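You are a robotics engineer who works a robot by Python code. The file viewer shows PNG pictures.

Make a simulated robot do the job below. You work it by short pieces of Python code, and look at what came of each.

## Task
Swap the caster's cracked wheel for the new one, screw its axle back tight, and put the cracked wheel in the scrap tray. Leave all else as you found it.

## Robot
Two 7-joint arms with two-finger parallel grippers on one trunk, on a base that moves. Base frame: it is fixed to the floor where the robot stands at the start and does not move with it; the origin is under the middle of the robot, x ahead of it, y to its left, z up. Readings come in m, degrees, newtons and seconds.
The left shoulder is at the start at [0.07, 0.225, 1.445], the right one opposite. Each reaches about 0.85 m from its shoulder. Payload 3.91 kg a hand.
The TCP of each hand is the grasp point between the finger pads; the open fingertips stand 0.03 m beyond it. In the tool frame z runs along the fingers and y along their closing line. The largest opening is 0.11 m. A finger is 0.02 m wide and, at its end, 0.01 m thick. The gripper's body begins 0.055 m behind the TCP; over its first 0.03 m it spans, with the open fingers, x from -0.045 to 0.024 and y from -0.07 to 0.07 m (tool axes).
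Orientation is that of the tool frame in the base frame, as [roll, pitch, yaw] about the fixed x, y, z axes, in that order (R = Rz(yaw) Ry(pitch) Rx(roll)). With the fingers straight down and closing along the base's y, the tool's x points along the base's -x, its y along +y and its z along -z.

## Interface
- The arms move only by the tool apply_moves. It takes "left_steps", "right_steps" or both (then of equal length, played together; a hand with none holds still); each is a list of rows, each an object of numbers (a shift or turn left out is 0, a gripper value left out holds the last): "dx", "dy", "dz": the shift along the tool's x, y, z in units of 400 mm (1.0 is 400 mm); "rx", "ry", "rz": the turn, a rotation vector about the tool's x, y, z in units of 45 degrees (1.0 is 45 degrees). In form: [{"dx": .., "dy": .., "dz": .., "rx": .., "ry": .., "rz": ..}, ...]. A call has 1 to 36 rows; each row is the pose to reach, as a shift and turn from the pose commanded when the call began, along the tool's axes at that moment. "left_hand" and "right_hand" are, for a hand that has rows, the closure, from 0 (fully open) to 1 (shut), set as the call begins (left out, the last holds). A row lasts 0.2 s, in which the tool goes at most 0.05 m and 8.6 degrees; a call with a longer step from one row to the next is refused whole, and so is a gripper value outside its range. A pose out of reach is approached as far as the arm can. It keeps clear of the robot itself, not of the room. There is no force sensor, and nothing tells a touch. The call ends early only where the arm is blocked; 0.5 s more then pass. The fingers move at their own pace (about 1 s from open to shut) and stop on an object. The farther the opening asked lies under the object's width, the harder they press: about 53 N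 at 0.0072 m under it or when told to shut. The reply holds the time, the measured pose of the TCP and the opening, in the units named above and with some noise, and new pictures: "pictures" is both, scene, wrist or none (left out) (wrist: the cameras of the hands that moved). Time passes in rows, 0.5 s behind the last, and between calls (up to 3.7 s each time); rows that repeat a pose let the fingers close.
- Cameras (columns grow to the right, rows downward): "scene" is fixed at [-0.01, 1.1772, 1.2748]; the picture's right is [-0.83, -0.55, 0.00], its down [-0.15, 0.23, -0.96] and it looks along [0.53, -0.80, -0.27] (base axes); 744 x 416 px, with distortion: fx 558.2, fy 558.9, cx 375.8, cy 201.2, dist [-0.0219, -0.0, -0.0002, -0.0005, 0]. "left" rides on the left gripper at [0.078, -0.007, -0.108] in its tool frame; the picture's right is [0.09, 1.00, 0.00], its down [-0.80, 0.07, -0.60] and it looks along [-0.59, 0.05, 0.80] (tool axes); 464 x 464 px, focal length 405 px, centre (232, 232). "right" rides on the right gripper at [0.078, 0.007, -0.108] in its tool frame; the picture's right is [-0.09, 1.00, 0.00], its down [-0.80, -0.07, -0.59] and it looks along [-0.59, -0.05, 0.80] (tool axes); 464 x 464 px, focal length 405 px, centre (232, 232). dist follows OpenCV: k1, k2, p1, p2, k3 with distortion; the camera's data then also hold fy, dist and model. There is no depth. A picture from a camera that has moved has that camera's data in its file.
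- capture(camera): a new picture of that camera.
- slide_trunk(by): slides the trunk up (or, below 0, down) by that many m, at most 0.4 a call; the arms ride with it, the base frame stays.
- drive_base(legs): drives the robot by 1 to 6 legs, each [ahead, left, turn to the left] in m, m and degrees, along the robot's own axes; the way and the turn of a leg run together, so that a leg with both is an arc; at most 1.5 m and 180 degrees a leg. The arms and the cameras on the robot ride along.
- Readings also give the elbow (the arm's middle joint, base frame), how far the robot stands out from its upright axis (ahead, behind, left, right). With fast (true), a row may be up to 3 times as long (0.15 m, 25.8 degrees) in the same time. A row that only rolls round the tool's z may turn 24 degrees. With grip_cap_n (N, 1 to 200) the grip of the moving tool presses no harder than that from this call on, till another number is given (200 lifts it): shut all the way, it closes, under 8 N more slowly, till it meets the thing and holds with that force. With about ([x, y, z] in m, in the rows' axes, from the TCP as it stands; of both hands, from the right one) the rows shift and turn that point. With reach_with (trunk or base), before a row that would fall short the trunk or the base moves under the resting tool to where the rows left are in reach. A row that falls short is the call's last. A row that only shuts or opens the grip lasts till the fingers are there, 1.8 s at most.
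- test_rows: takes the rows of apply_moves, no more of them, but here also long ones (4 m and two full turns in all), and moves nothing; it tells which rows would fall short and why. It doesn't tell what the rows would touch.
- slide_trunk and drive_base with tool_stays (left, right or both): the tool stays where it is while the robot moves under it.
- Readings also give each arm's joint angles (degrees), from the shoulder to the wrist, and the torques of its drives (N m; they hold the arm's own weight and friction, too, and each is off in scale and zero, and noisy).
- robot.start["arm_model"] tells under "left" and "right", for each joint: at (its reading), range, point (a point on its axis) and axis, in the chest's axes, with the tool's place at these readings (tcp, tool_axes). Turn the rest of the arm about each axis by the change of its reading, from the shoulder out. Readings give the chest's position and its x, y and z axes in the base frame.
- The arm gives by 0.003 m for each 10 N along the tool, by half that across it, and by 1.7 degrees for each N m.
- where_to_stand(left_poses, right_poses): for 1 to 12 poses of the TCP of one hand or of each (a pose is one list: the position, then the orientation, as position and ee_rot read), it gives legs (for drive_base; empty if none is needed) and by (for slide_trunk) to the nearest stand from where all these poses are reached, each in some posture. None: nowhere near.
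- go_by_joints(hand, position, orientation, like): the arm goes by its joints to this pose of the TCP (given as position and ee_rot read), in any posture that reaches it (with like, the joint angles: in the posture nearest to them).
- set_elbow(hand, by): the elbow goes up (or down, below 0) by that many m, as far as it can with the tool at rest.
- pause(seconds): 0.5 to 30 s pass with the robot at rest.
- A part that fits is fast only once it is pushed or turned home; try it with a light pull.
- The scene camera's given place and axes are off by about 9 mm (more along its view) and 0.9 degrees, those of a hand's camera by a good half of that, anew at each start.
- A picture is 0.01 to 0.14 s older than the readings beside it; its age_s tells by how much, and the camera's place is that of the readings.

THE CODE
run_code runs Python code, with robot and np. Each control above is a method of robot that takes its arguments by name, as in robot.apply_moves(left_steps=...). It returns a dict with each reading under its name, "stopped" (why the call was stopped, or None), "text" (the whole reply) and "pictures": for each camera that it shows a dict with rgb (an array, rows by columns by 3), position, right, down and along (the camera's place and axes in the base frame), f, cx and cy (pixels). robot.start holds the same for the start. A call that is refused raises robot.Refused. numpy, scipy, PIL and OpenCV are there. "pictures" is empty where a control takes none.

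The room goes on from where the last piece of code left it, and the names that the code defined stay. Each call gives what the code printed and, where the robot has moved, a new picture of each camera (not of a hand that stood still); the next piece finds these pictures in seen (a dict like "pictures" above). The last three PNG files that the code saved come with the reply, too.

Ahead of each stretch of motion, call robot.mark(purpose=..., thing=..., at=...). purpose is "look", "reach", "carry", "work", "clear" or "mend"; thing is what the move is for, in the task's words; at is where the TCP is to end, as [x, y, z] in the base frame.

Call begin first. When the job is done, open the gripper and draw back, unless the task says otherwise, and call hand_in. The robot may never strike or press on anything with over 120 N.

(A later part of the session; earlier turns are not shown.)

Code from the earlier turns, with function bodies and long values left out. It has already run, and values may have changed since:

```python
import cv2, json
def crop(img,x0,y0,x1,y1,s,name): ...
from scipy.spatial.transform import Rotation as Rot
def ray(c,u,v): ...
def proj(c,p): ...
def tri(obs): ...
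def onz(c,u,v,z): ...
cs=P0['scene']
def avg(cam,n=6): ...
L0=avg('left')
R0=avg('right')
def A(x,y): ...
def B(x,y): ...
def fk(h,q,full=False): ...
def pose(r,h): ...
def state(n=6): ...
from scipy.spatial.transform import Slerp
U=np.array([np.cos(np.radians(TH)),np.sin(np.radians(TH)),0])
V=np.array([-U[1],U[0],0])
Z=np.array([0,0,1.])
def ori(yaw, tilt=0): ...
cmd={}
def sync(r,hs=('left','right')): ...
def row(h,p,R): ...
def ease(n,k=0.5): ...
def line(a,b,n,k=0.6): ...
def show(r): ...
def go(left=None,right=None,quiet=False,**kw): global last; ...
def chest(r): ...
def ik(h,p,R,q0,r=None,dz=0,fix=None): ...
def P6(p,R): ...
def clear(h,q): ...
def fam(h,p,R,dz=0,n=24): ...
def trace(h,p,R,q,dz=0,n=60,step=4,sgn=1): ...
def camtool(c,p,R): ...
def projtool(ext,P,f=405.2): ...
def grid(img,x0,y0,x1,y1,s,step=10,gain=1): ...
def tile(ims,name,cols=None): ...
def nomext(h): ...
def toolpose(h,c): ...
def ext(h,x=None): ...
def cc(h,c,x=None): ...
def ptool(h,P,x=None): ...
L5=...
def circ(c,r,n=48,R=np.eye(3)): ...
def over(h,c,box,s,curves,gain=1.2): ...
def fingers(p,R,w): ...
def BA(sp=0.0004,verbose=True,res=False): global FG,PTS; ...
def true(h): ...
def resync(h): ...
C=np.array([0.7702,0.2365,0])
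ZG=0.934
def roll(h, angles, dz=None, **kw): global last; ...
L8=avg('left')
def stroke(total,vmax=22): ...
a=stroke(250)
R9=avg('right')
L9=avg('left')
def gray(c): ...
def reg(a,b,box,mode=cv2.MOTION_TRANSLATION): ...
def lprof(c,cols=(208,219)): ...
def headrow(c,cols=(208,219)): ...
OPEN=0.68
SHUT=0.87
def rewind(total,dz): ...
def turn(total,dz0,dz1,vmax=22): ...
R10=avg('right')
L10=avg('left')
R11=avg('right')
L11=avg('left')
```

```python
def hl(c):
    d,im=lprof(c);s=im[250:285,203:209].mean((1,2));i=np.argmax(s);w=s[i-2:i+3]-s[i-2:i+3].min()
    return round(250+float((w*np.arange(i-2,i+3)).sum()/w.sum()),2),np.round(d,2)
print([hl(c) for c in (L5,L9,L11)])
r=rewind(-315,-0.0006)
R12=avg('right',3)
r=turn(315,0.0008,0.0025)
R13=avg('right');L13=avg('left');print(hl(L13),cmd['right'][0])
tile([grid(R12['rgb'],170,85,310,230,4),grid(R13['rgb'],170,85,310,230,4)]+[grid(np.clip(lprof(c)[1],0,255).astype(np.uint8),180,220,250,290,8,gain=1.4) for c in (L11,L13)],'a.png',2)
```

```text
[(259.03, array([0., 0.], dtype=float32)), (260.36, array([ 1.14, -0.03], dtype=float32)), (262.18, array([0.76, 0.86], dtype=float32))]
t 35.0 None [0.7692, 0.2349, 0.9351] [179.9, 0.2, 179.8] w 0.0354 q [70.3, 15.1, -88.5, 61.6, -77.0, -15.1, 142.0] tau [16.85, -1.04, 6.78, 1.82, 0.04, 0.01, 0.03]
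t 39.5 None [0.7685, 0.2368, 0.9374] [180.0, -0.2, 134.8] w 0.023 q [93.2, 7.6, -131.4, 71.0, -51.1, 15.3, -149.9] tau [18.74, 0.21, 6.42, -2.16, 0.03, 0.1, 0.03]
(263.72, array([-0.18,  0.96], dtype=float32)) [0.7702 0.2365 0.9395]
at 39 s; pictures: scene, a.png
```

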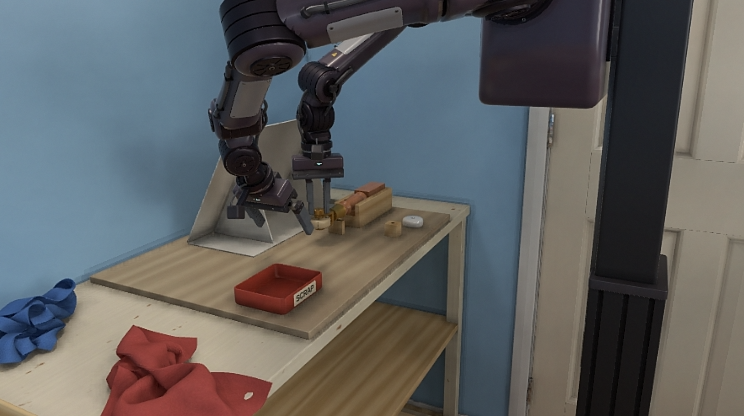

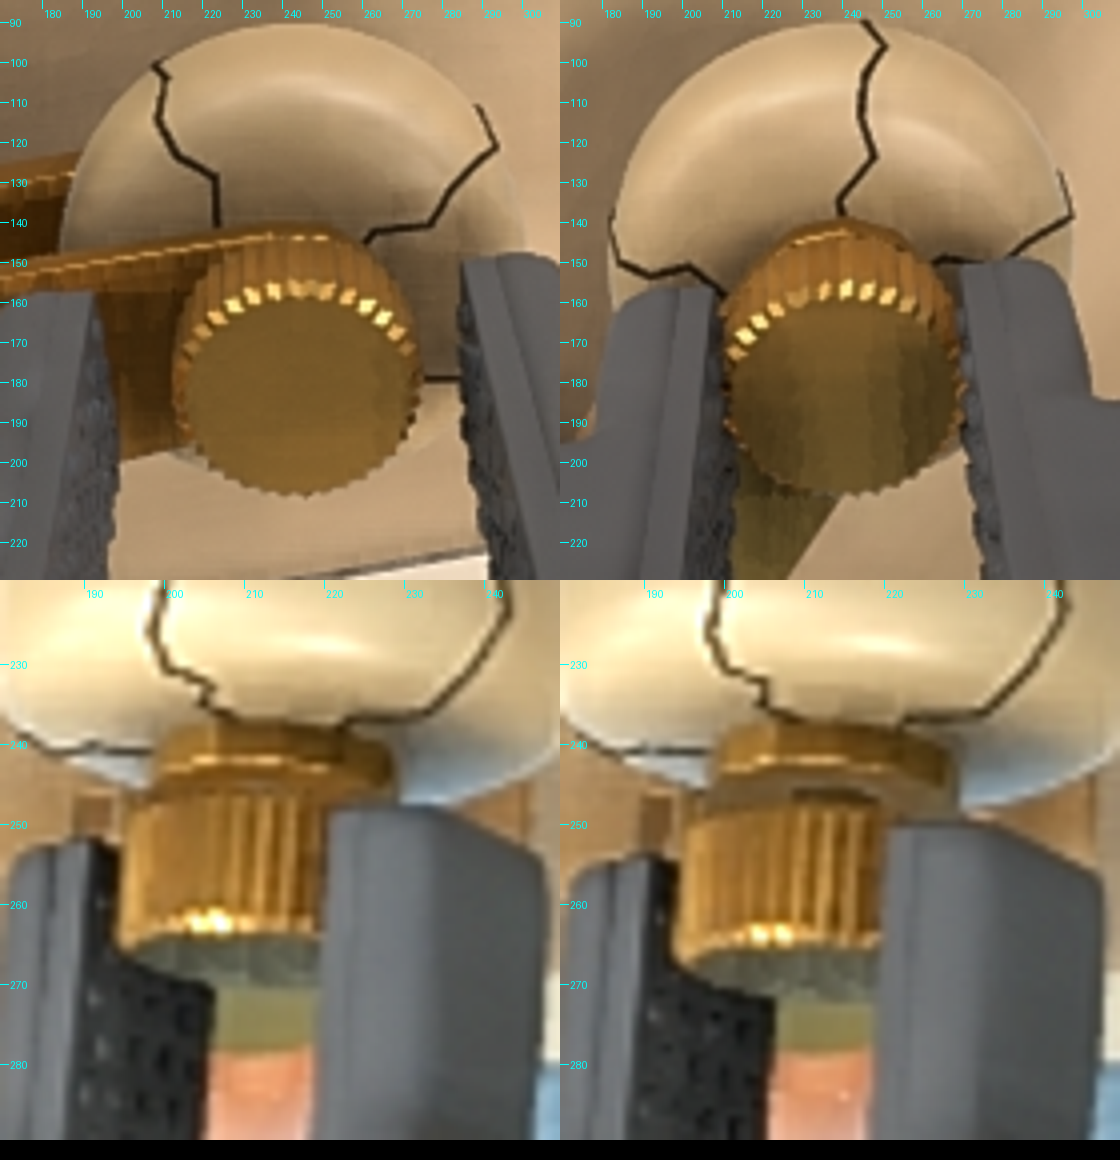

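```python
r=rewind(-315,-0.0014)
R14=avg('right',3)
r=turn(315,0.0008,0.0028)
R15=avg('right');L15=avg('left');print(hl(L15),cmd['right'][0])
tile([grid(R14['rgb'],170,85,310,230,4),grid(R15['rgb'],170,85,310,230,4)]+[grid(np.clip(lprof(c)[1],0,255).astype(np.uint8),180,220,250,290,8,gain=1.4) for c in (L13,L15)],'a.png',2)
```

```text
t 43.9 None [0.7709, 0.2346, 0.9356] [180.0, 0.1, 179.8] w 0.0351 q [70.7, 15.0, -89.0, 61.6, -76.9, -14.6, 142.3] tau [16.91, -1.37, 6.75, 1.34, -0.06, 0.16, -0.02]
t 48.3 None [0.7699, 0.2349, 0.9376] [179.9, -0.4, 134.9] w 0.0234 q [95.0, 7.2, -133.4, 72.2, -49.4, 16.7, -148.2] tau [19.05, 0.1, 6.54, -2.34, 0.23, 0.09, 0.04]
(265.47, array([-0.68,  1.54], dtype=float32)) [0.7702 0.2365 0.9409]
at 48 s; pictures: scene, a.png
```

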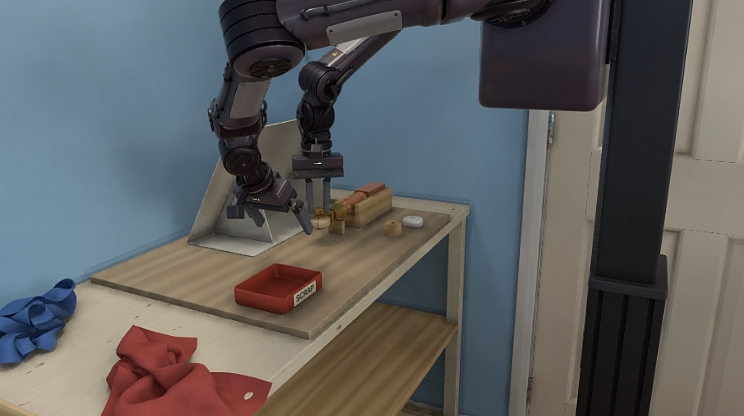

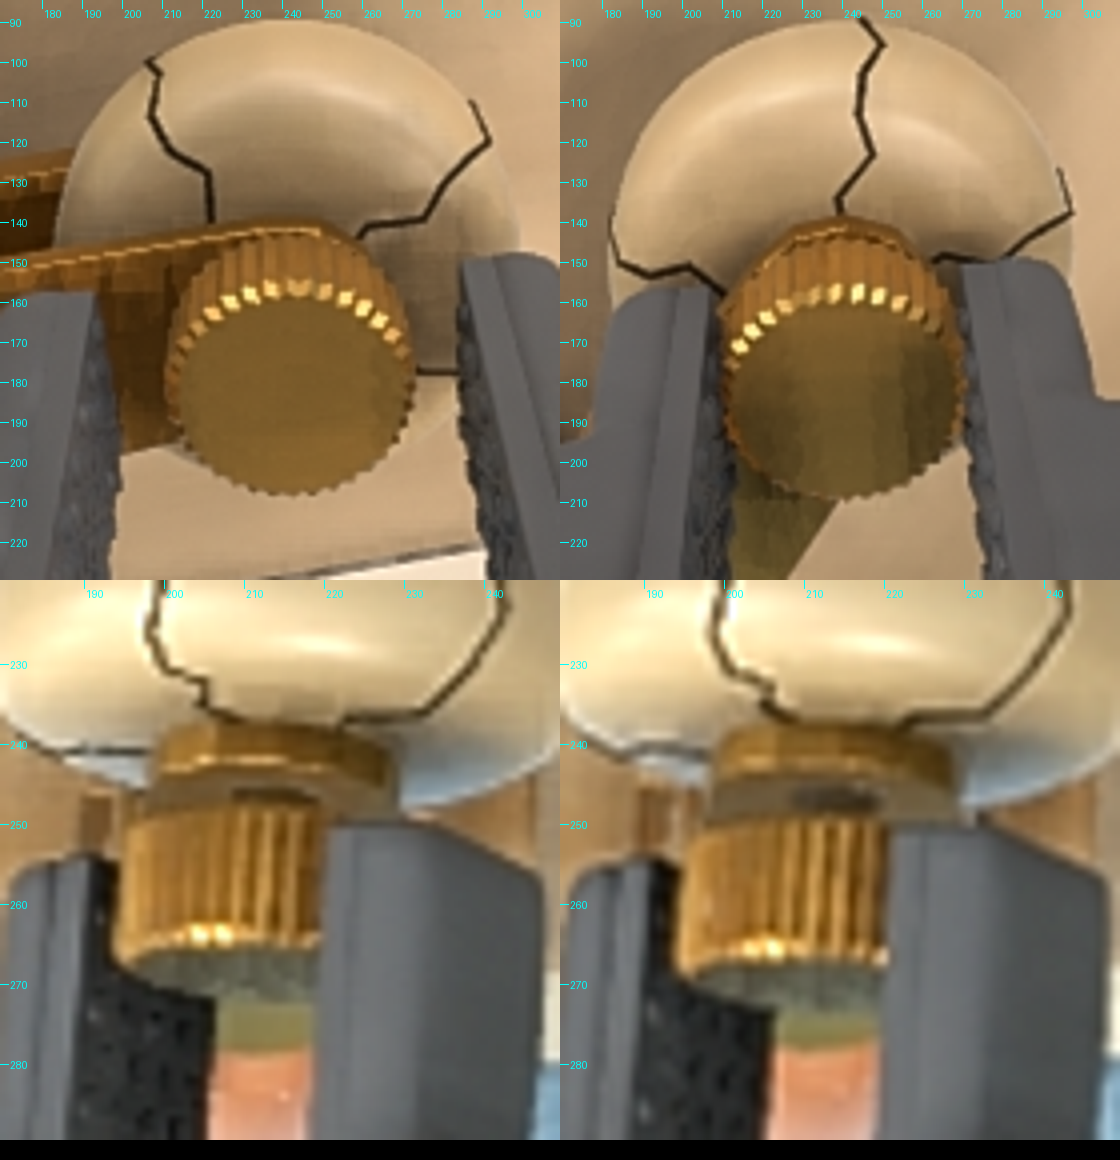

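```python
r=rewind(-315,-0.0017)
R16=avg('right',3)
r=turn(315,0.0008,0.0028)
R17=avg('right');L17=avg('left');print(hl(L17),cmd['right'][0],r['chest position'],r['left_position'])
tile([grid(R16['rgb'],170,85,310,230,4),grid(R17['rgb'],170,85,310,230,4)]+[grid(np.clip(lprof(c)[1],0,255).astype(np.uint8),180,220,250,290,8,gain=1.4) for c in (L15,L17)],'a.png',2)
```

```text
t 52.6 None [0.7696, 0.2354, 0.9373] [179.9, 0.0, 179.9] w 0.0353 q [72.1, 15.2, -90.7, 62.9, -76.8, -13.0, 143.6] tau [17.28, -1.58, 6.76, 1.11, -0.07, 0.19, -0.01]
t 57.0 None [0.7693, 0.2343, 0.9405] [179.8, -0.1, 134.9] w 0.023 q [94.1, 8.3, -131.1, 72.1, -51.5, 15.2, -150.0] tau [17.31, -0.98, 6.03, -2.08, 0.18, 0.42, 0.02]
(270.4, array([0.08, 0.18], dtype=float32)) [0.7702 0.2365 0.942 ] [0.2302, 0.2434, 1.3626] [0.7527, 0.3798, 0.9373]
at 57 s; pictures: scene, a.png
```

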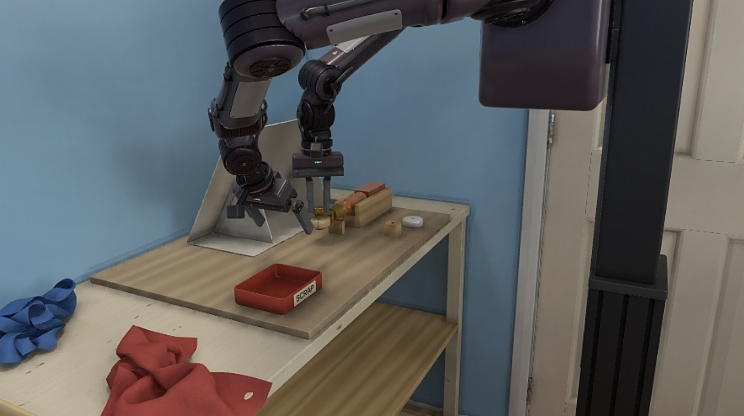

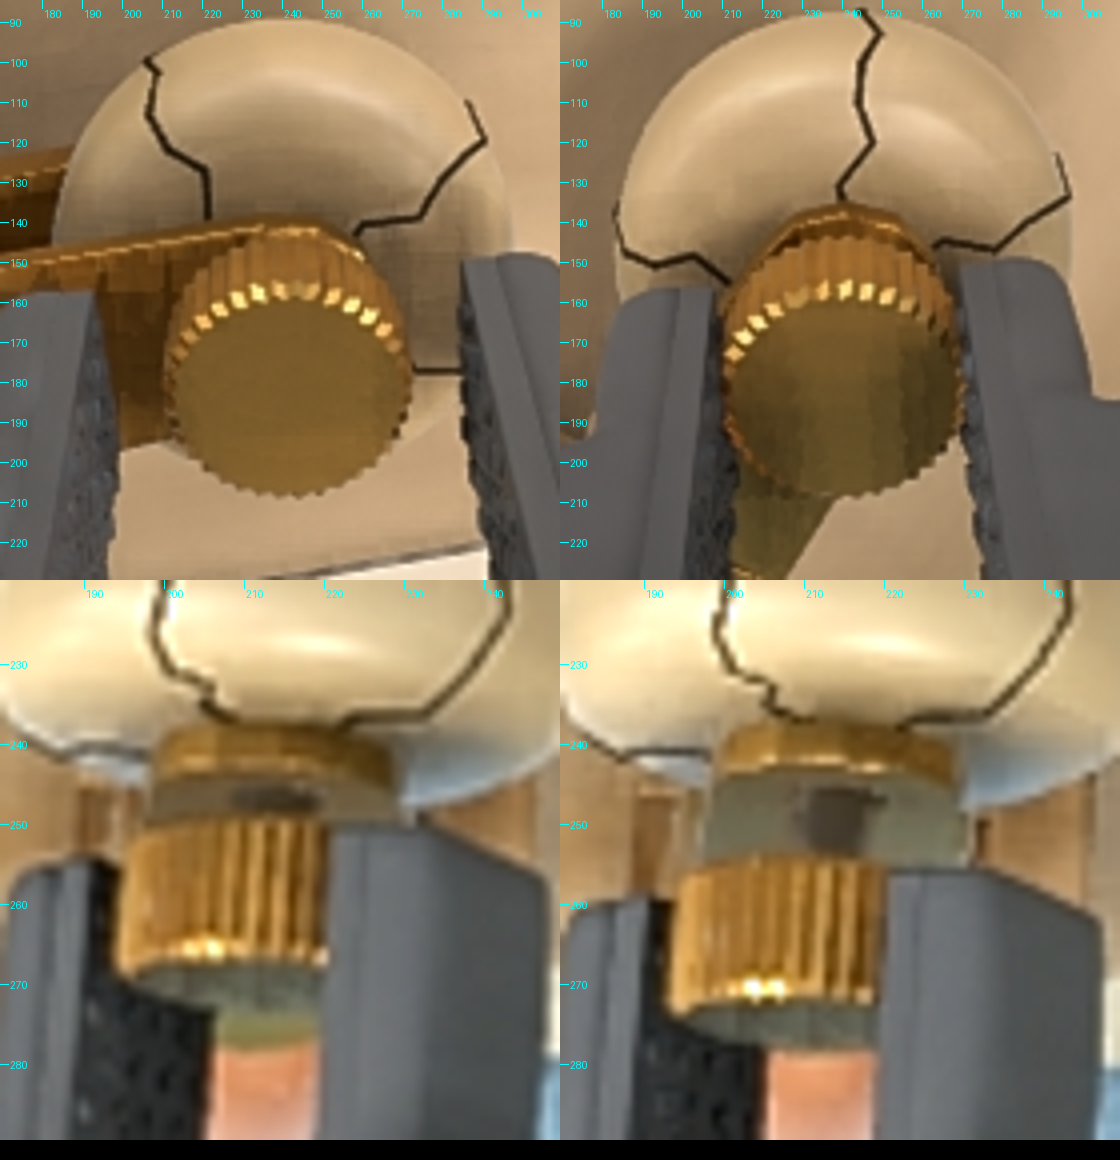

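```python
p0,R0_=cmd['right']
robot.mark(purpose="work",thing="caster's axle",at=(p0+0.04*Z).tolist())
r=go(right=line(cmd['right'],(p0+0.040*Z,R0_),8))
R18=avg('right');L18=avg('left')
tile([grid(R18['rgb'],170,45,310,220,5,gain=1.2),grid(L18['rgb'],165,185,265,310,7,gain=1.4)],'a.png')
```

```text
t 59.0 stopped None
left [0.7528, 0.3797, 0.9371] [179.8, 35.1, 97.7] w 0.1102 q [76.1, 32.6, -107.4, 74.8, -37.9, 20.1, 46.6] tau [16.73, 1.28, 6.82, 0.51, 0.48, 0.2, -0.23] err mm [ 0.8  0.3 -0.4]
right [0.7677, 0.2357, 0.9824] [179.8, -0.1, 134.8] w 0.023 q [99.2, 10.2, -129.1, 76.8, -54.6, 16.6, -148.7] tau [17.53, 0.48, 6.39, -2.16, -0.04, 0.02, 0.04] err mm [-2.5 -0.8  0.4]
at 59 s; pictures: scene, right, a.png
```

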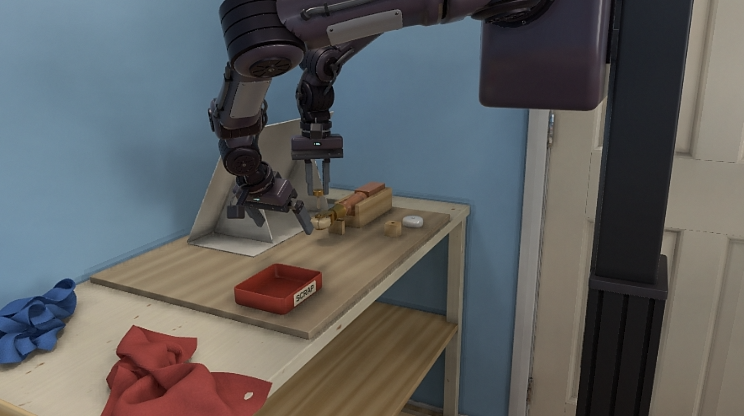

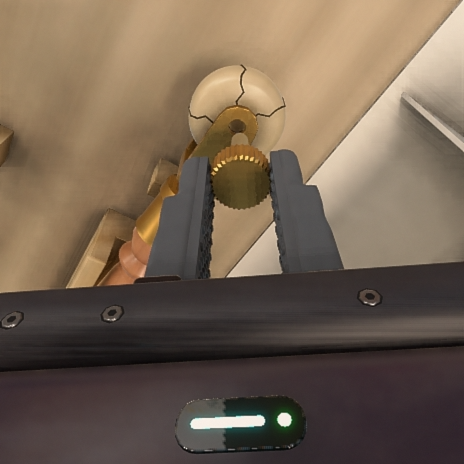

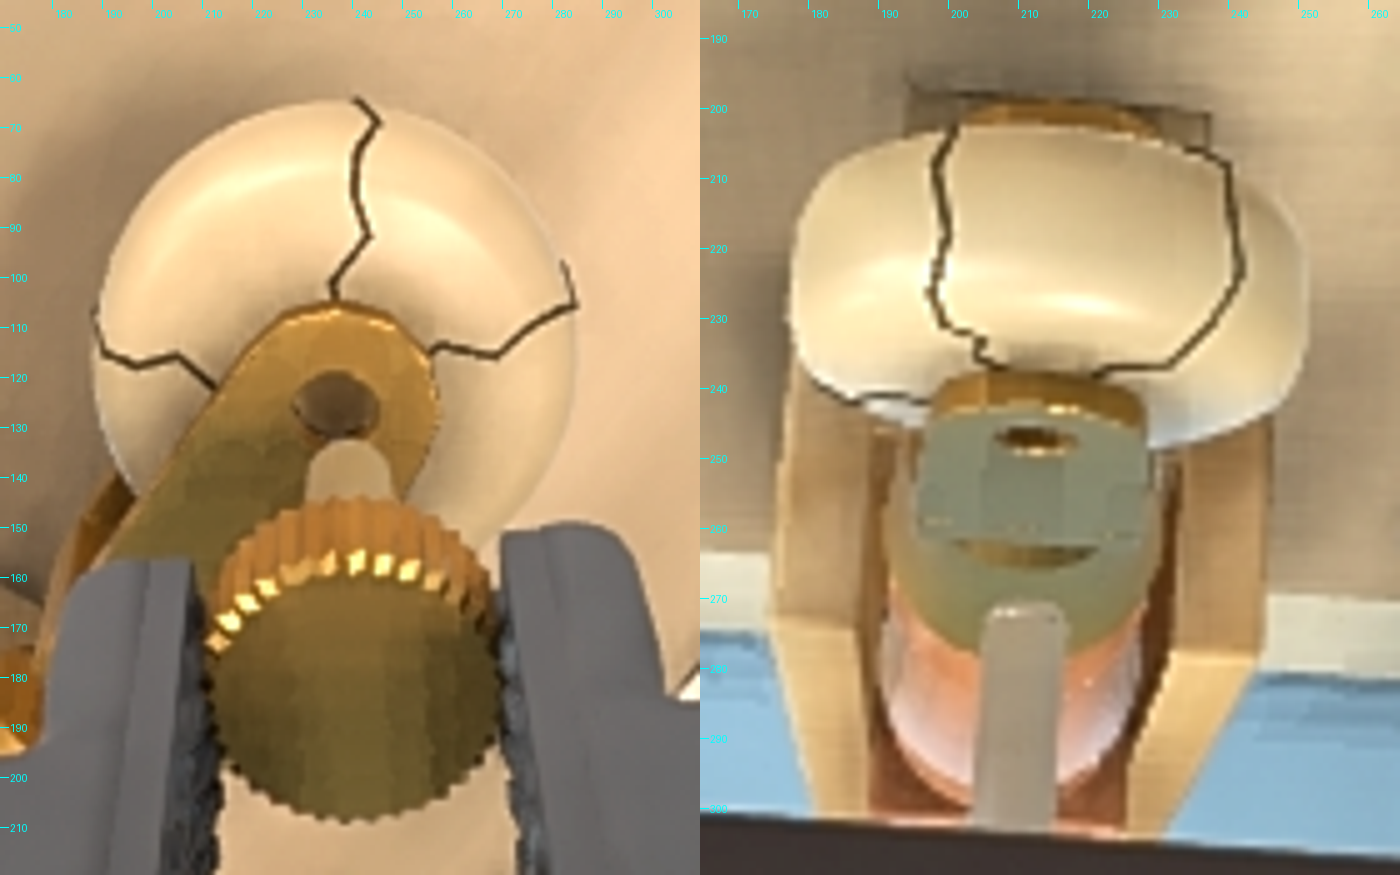

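```python
tile([grid(L5['rgb'],60,195,120,260,10,gain=1.3),grid(L0['rgb'],55,190,115,255,10)],'a.png')
print(tri([(cc('left',L5),80,236),(cc('left',L0),74.7,227)]))
print(tri([(cc('left',L5),80,236),(cs,*A(716,403))]))
print(tri([(cc('left',L5),86.5,247),(cc('right',R0),348.2,261)]))
```

```text
(array([0.6567, 0.1045, 0.8655]), [0.0026, 0.0026])
(array([0.6576, 0.0983, 0.866 ]), [0.0005, 0.0005])
(array([0.6522, 0.0134, 0.8534]), [0.0005, 0.0005])
at 59 s; pictures: a.png
```

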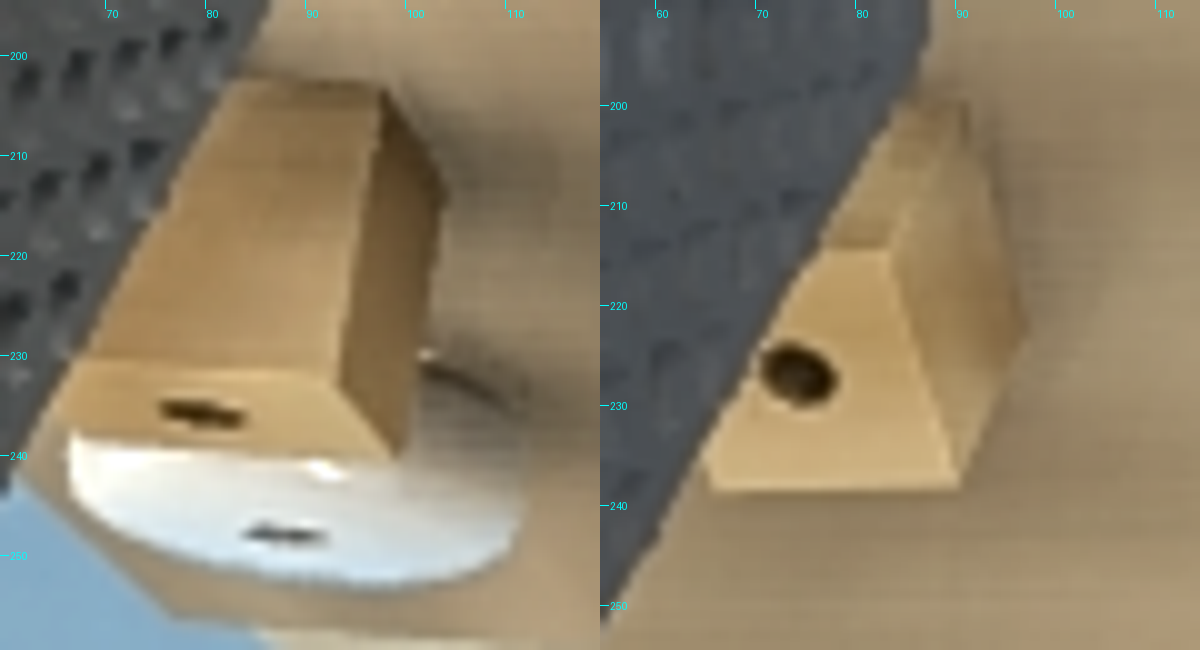

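```python
from math import comb
def bez(pts,Ra,Rb,n,k=0.6,rspan=(0,1)):
    pts=[np.array(p,float) for p in pts];m=len(pts)-1;tt=np.linspace(0,1,400)
    Pp=np.array([sum(comb(m,i)*t**i*(1-t)**(m-i)*pts[i] for i in range(m+1)) for t in tt])
    s=np.r_[0,np.cumsum(np.linalg.norm(np.diff(Pp,axis=0),axis=1))];s/=s[-1];sl=Slerp([0,1],Rot.from_matrix([Ra,Rb]))
    return [(np.array([np.interp(e,s,Pp[:,j]) for j in range(3)]),sl(np.clip((e-rspan[0])/(rspan[1]-rspan[0]),0,1)).as_matrix()) for e in ease(n,k)]
BL=np.array([0.657,0.102,0]);YW=97.5
p0,R0_=cmd['right'];tp=BL+0.948*Z
path=bez([p0,BL+0.992*Z,tp],R0_,ori(YW),9)
print(robot.test_rows(right_steps=[row('right',*x) for x in path])['text'])
robot.mark(purpose="carry",thing="caster's axle",at=(BL+0.91*Z).tolist())
r=go(right=path)
R19=avg('right');L19=avg('left');print(toolpose('right',R19)[0])
tile([grid(R19['rgb'],180,60,300,200,6,gain=1.2),grid(L19['rgb'],45,195,125,300,8,gain=1.4)],'a.png')
```

```text
every row is in reach
t 61.9 stopped None
left [0.7526, 0.3786, 0.9357] [179.9, 35.2, 97.7] w 0.1102 q [76.1, 32.5, -107.4, 74.6, -37.9, 20.2, 46.5] tau [16.41, 1.45, 6.96, 0.79, 0.5, 0.17, -0.23] err mm [ 0.6 -0.8 -1.8]
right [0.655, 0.0997, 0.948] [179.8, -0.2, 97.7] w 0.023 q [93.5, 42.4, -124.8, 108.2, -57.9, -7.4, -117.4] tau [12.99, -0.89, 6.94, 0.33, -0.1, 0.18, -0.04] err mm [-2.  -2.3  0. ]
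[0.6562 0.1017 0.9472]
at 62 s; pictures: scene, right, a.png
```

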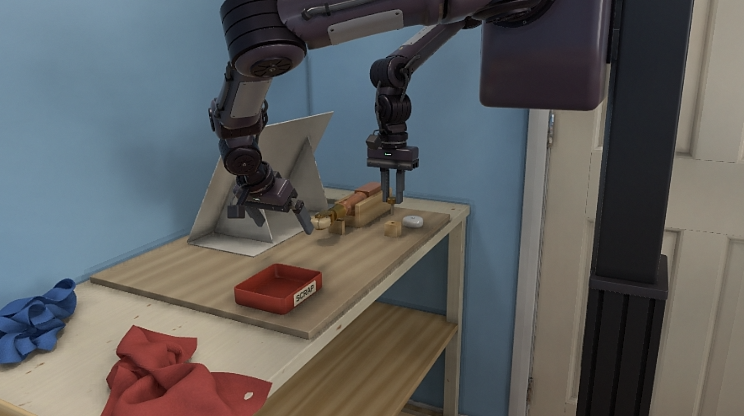

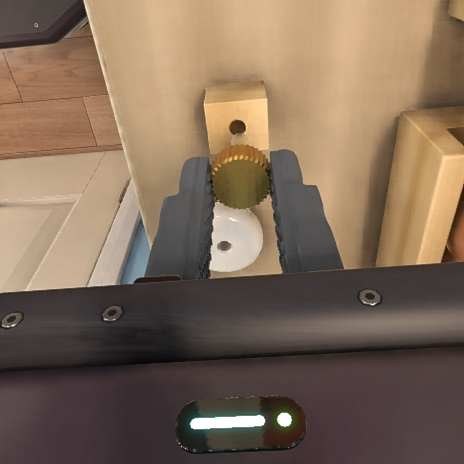

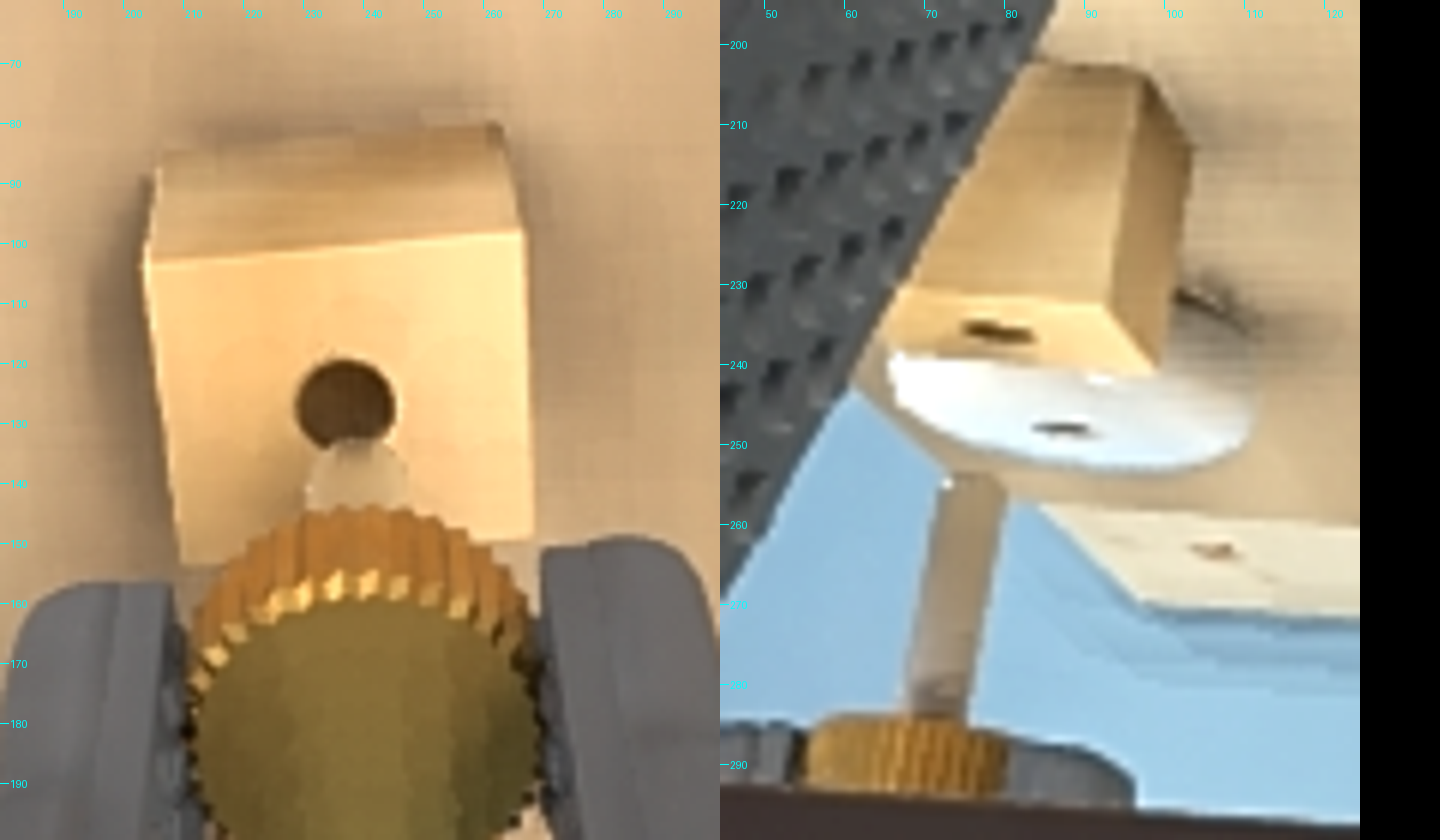

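```python
def intool(h,u,v,z):
    e=ext(h);d=e[1]@np.array([(u-231.5)/405.2,(v-231.5)/405.2,1]);return e[0]+d*(z-e[0][2])/d[2]
HT=intool('right',239.7,183.3,.0197);print('head in tool',HT,'tip px',ptool('right',HT+[0,0,.0435]),ptool('right',HT+[.0037,0,.0435]))
TIP=intool('right',239.1,139.6,.0632);print('tip in tool',TIP)
def rel(Rv,Lv,holeR,holeL,tipL,TIP=None):
    p,R=toolpose('right',Rv);tip=p+R@TIP;cl=cc('left',Lv);off=proj(cl,tip)-tipL
    hole,e=tri([(cc('right',Rv),*holeR),(cl,*(np.array(holeL)+off))])
    d=hole-tip;ax=R[:,2];print('off',off,'res',e,'hole',hole,'d',d,'uv',d@U,d@V);return d
d=rel(R19,L19,(237,127),(79.1,235.9),(76,254.7),TIP)
d18=rel(R18,L18,(236.8,125.3),(212.3,247.5),(211,271.7),TIP)
```

```text
head in tool [ 0.0014 -0.0004  0.0197] tip px [238.2259 137.9857] [237.6004 130.7202]
tip in tool [ 0.0005 -0.      0.0632]
off [-2.8476 -0.8171] res [0.0, 0.0] hole [0.6554 0.101  0.8645] d [-0.0007 -0.0015 -0.0194] uv -0.0008783197209392236 -0.0014262309613143436
off [-1.7521  0.1696] res [0.0003, 0.0003] hole [0.7678 0.2365 0.9017] d [-0.0006 -0.0003 -0.0172] uv -0.0006157553968149127 -0.0002419795205567338
at 62 s; pictures: none, as the robot has not moved
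```

```python
p0,R0_=cmd['right']
r=go(right=line(cmd['right'],(p0+[-0.0007,-0.0014,-0.0155],R0_),3),quiet=True)
R20=avg('right');L20=avg('left');print(toolpose('right',R20)[0])
tile([grid(R20['rgb'],195,85,285,175,8,gain=1.1),grid(L20['rgb'],55,210,110,280,10,gain=1.4)],'a.png')
```

```text
[0.6536 0.1006 0.9311]
at 63 s; pictures: scene, right, a.png
```

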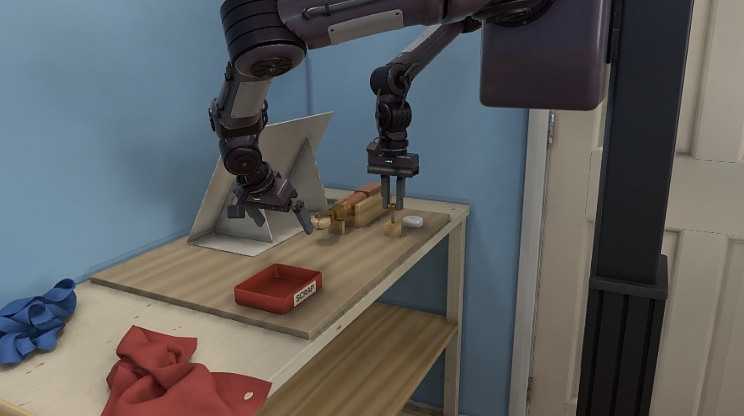

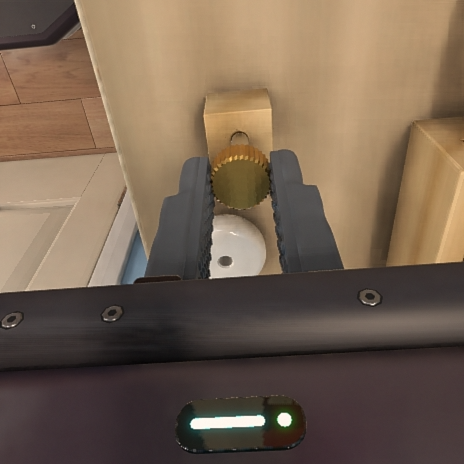

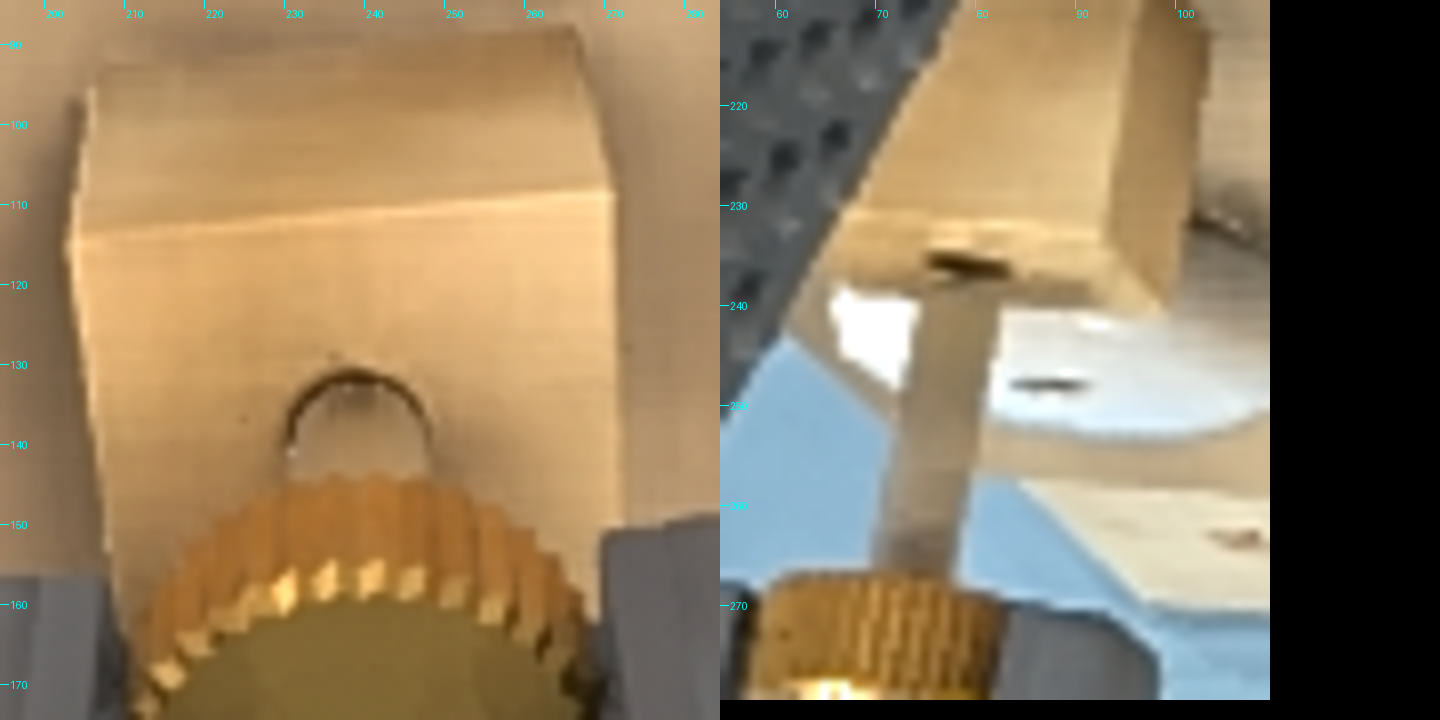

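```python
p0,R0_=cmd['right'];p1=p0-0.0005*V
path=[(p1-z*Z,R0_) for z in (0.0015,0.004,0.008,0.014,0.02,0.024)]
r=go(right=path)
R21=avg('right');L21=avg('left');print(toolpose('right',R21)[0])
tile([grid(R21['rgb'],185,95,295,215,6,gain=1.1),grid(L21['rgb'],55,195,110,270,10,gain=1.4)],'a.png')
```

```text
t 64.7 stopped None
left [0.7529, 0.3784, 0.9361] [179.9, 35.2, 97.7] w 0.1102 q [76.2, 32.6, -107.4, 74.7, -38.0, 20.2, 46.6] tau [15.68, 1.2, 6.7, 0.25, 0.49, 0.28, -0.29] err mm [ 0.9 -1.  -1.4]
right [0.6556, 0.099, 0.9075] [179.8, -0.1, 97.7] w 0.023 q [85.8, 41.6, -122.7, 103.2, -55.6, -10.9, -121.2] tau [12.65, -0.56, 6.8, 1.13, 0.14, 0.25, 0.06] err mm [-0.8 -1.1 -1. ]
[0.6558 0.1001 0.9076]
at 65 s; pictures: scene, right, a.png
```

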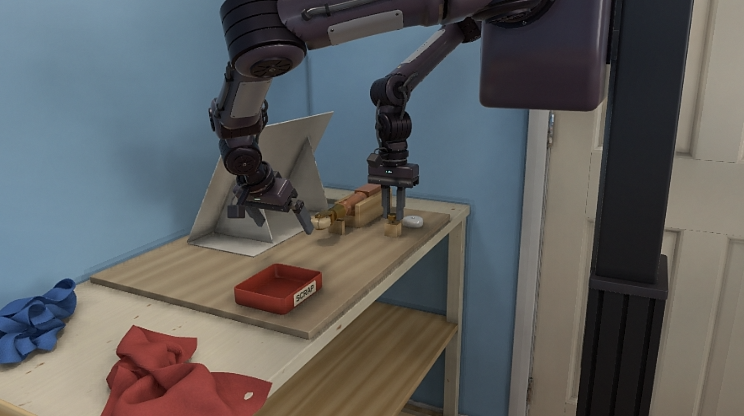

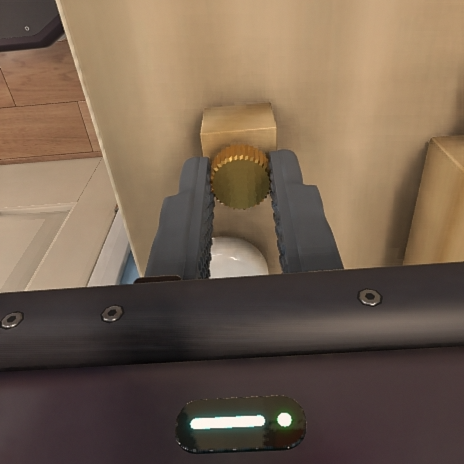

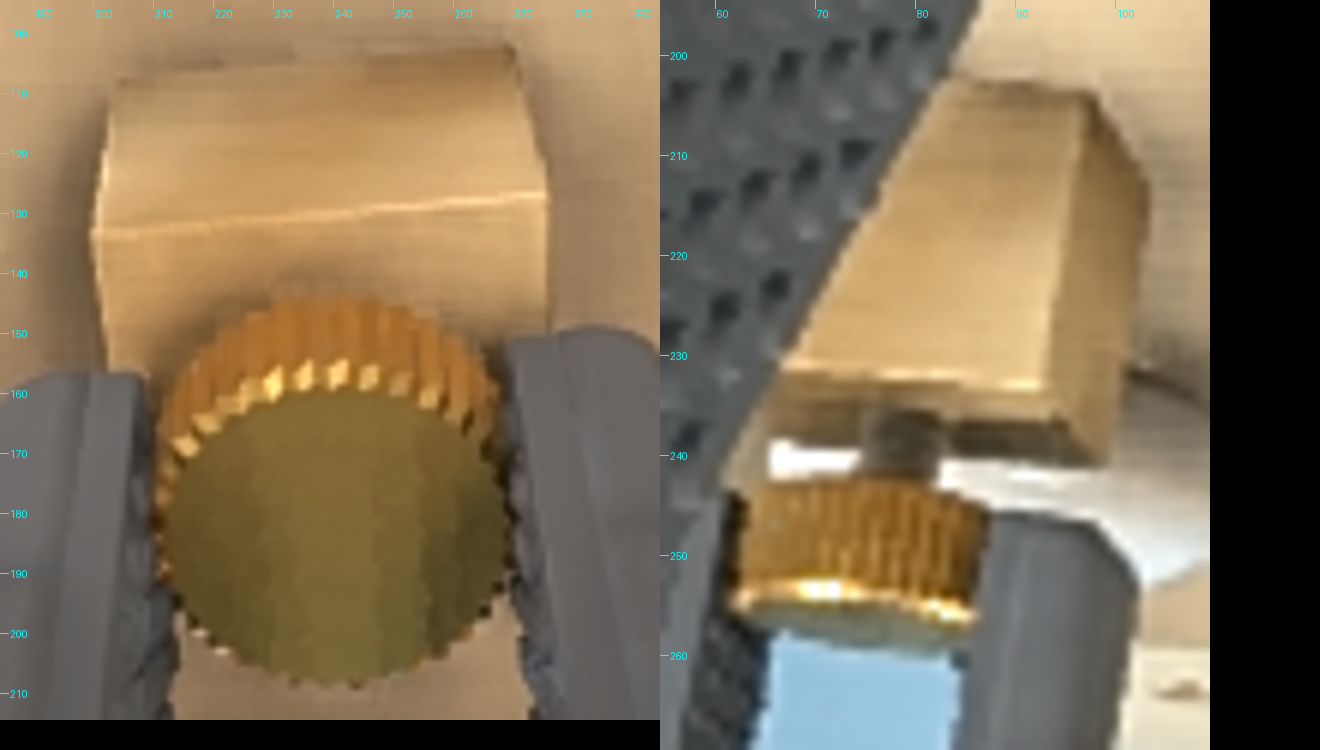

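```python
p0,R0_=cmd['right']
r=go(right=[(p0-z*Z,R0_) for z in (0.003,0.006)])
R22=avg('right',3);L22=avg('left')
PARK=cmd['right']
robot.mark(purpose="clear",thing="caster's axle",at=(p0+0.025*Z).tolist())
r=go(right=[cmd['right']],right_hand=0.62,quiet=True)
R23=avg('right');L23=avg('left')
tile([grid(R23['rgb'],185,95,295,225,6,gain=1.1),grid(L22['rgb'],55,205,105,270,9,gain=1.4),grid(L23['rgb'],55,205,105,270,9,gain=1.4)],'a.png')
```

```text
t 65.3 stopped None
left [0.7526, 0.3783, 0.9356] [179.9, 35.2, 97.7] w 0.1102 q [76.2, 32.5, -107.4, 74.6, -38.0, 20.2, 46.6] tau [16.13, 1.31, 7.04, 0.68, 0.48, 0.2, -0.25] err mm [ 0.6 -1.1 -1.9]
right [0.6552, 0.0997, 0.9009] [179.8, -0.1, 97.7] w 0.023 q [85.0, 41.1, -123.0, 102.3, -54.8, -11.2, -121.6] tau [12.63, -0.11, 6.58, 1.56, 0.29, 0.33, -0.01] err mm [-1.2 -0.4 -1.6]
at 66 s; pictures: scene, right, a.png
```

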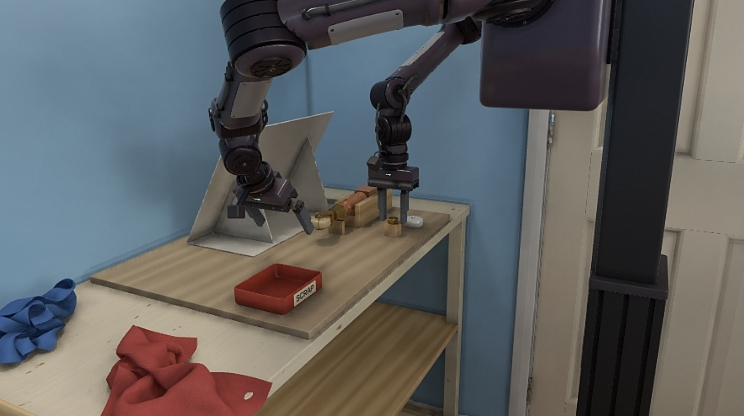

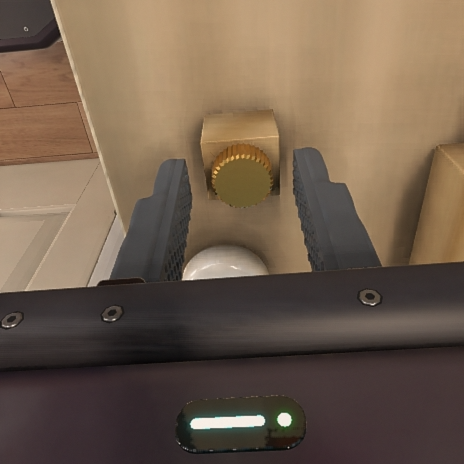

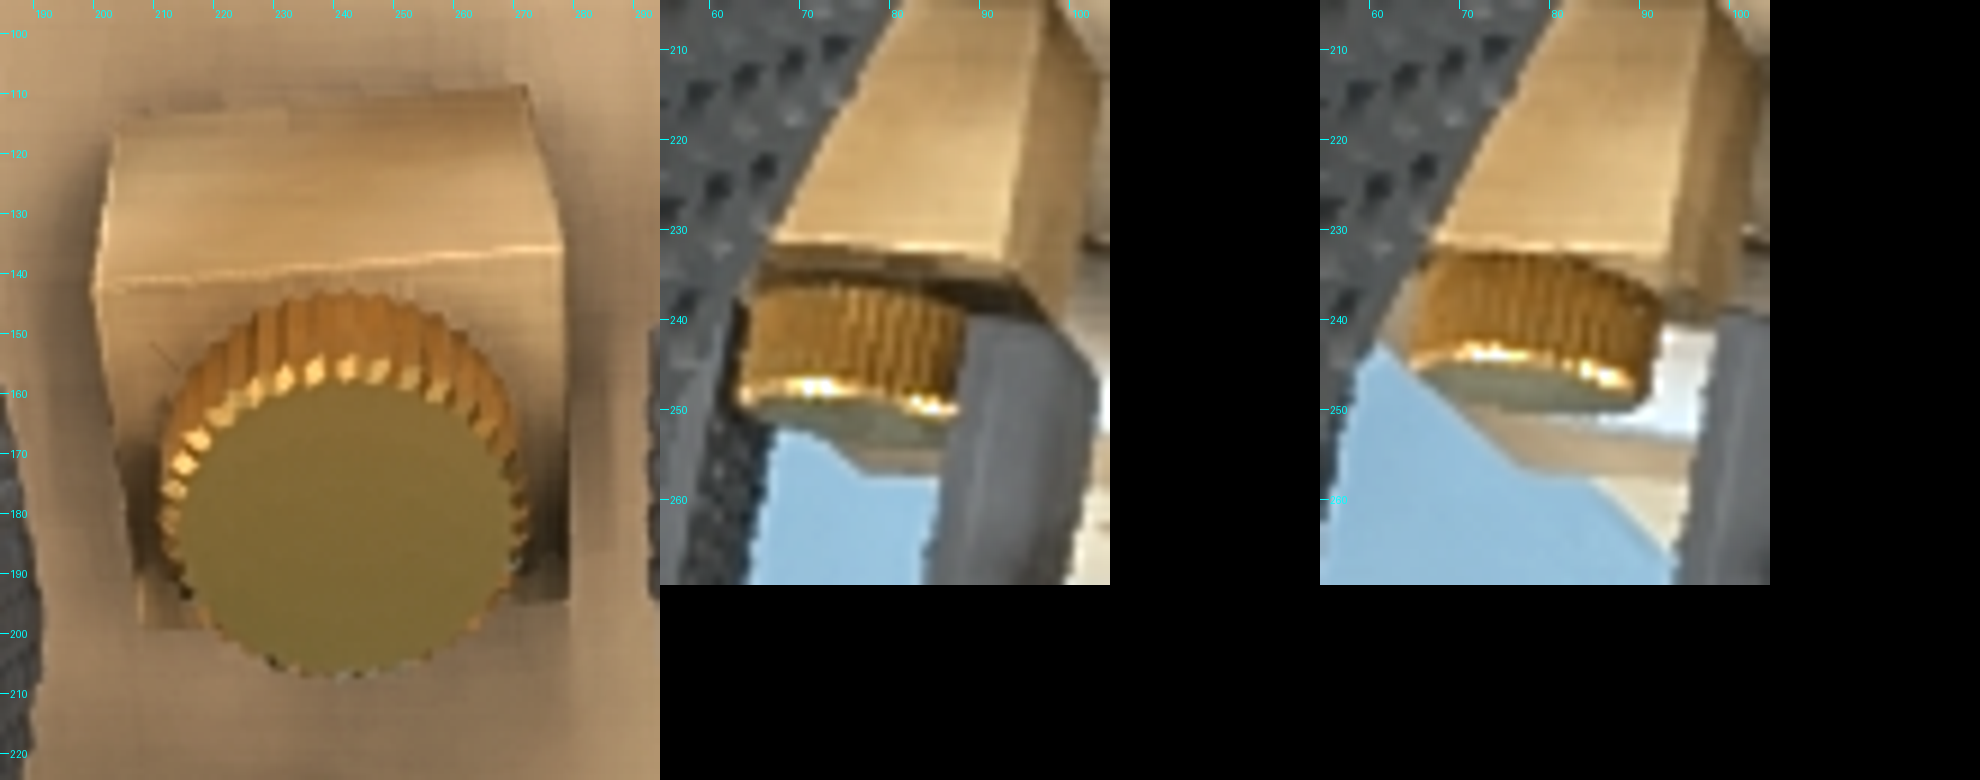

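```python
off=np.array([-2.85,-0.82])
cl=cc('left',L19)
NWp,e=tri([(cc('right',R19),224.2,245.6),(cc('right',R20),225.2,261),(cl,87+off[0],248+off[1])]);print('new wheel hole',NWp,e)
print('block base',tri([(cc('right',R19),262.3,80.5),(cl,97.5+off[0],203.3+off[1])]))
OW=np.array([0.7697,0.2365,0.888])
print('old wheel in left cam',proj(cc('left',L18),OW))
RLg=ori(97.5,35);pLg=OW-0.022*RLg[:,2]
NW=np.array([NWp[0],NWp[1],0])
p0,R0_=cmd['right']
pr=bez([p0,p0+[0,-0.02,0.012],NW+0.905*Z,NW+0.893*Z],R0_,ori(YW),9)
pl=line(cmd['left'],(pLg,RLg),9,k=0.9)
print(robot.test_rows(left_steps=[row('left',*x) for x in pl],right_steps=[row('right',*x) for x in pr])['text'])
```

```text
new wheel hole [0.6505 0.0112 0.8524] [0.001, 0.0011, 0.0001]
block base (array([0.6693, 0.1166, 0.8342]), [0.0002, 0.0002])
old wheel in left cam [214.2154 229.1919]
every row is in reach
at 66 s; pictures: scene
```

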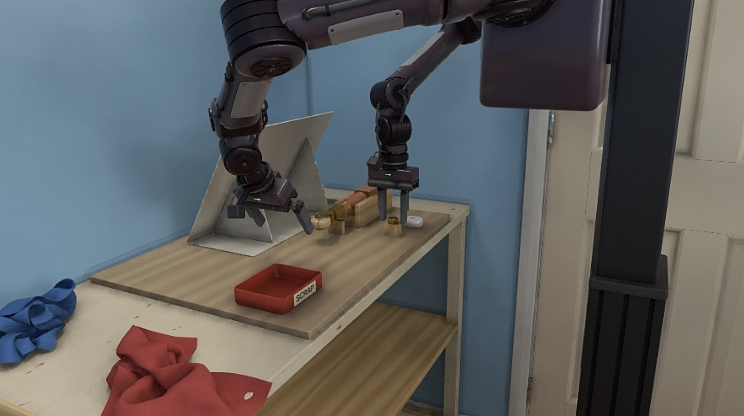

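```python
OW=np.array([0.7697,0.2365,0.8865]);pLg=OW-0.022*RLg[:,2]
pl=line(cmd['left'],(pLg,RLg),9,k=0.9)
robot.mark(purpose="reach",thing="cracked wheel",at=pLg.tolist())
r=go(left=pl,right=pr,left_hand=0.36,right_hand=0.34)
R24=avg('right');L24=avg('left');print(toolpose('left',L24)[0],pLg)
tile([grid(R24['rgb'],130,70,350,240,4,gain=1),grid(L24['rgb'],110,90,350,290,4,gain=1.3)],'a.png')
```

```text
t 68.9 stopped None
left [0.7665, 0.2489, 0.9054] [-179.9, 35.0, 97.3] w 0.0696 q [70.3, 12.3, -105.2, 60.1, -37.1, 15.7, 50.5] tau [17.33, -0.6, 6.57, 1.15, 0.58, 0.26, -0.26] err mm [-1.6 -0.1  0.9]
right [0.6506, 0.0111, 0.8898] [179.9, -0.2, 97.2] w 0.073 q [83.7, 55.9, -123.8, 103.5, -52.2, -12.0, -135.4] tau [11.71, 0.49, 6.25, 1.35, -0.06, 0.07, 0.05] err mm [ 0.1 -0.1 -3.2]
[0.7675 0.2496 0.9053] [0.7681 0.249  0.9045]
at 69 s; pictures: scene, right, left, a.png
```

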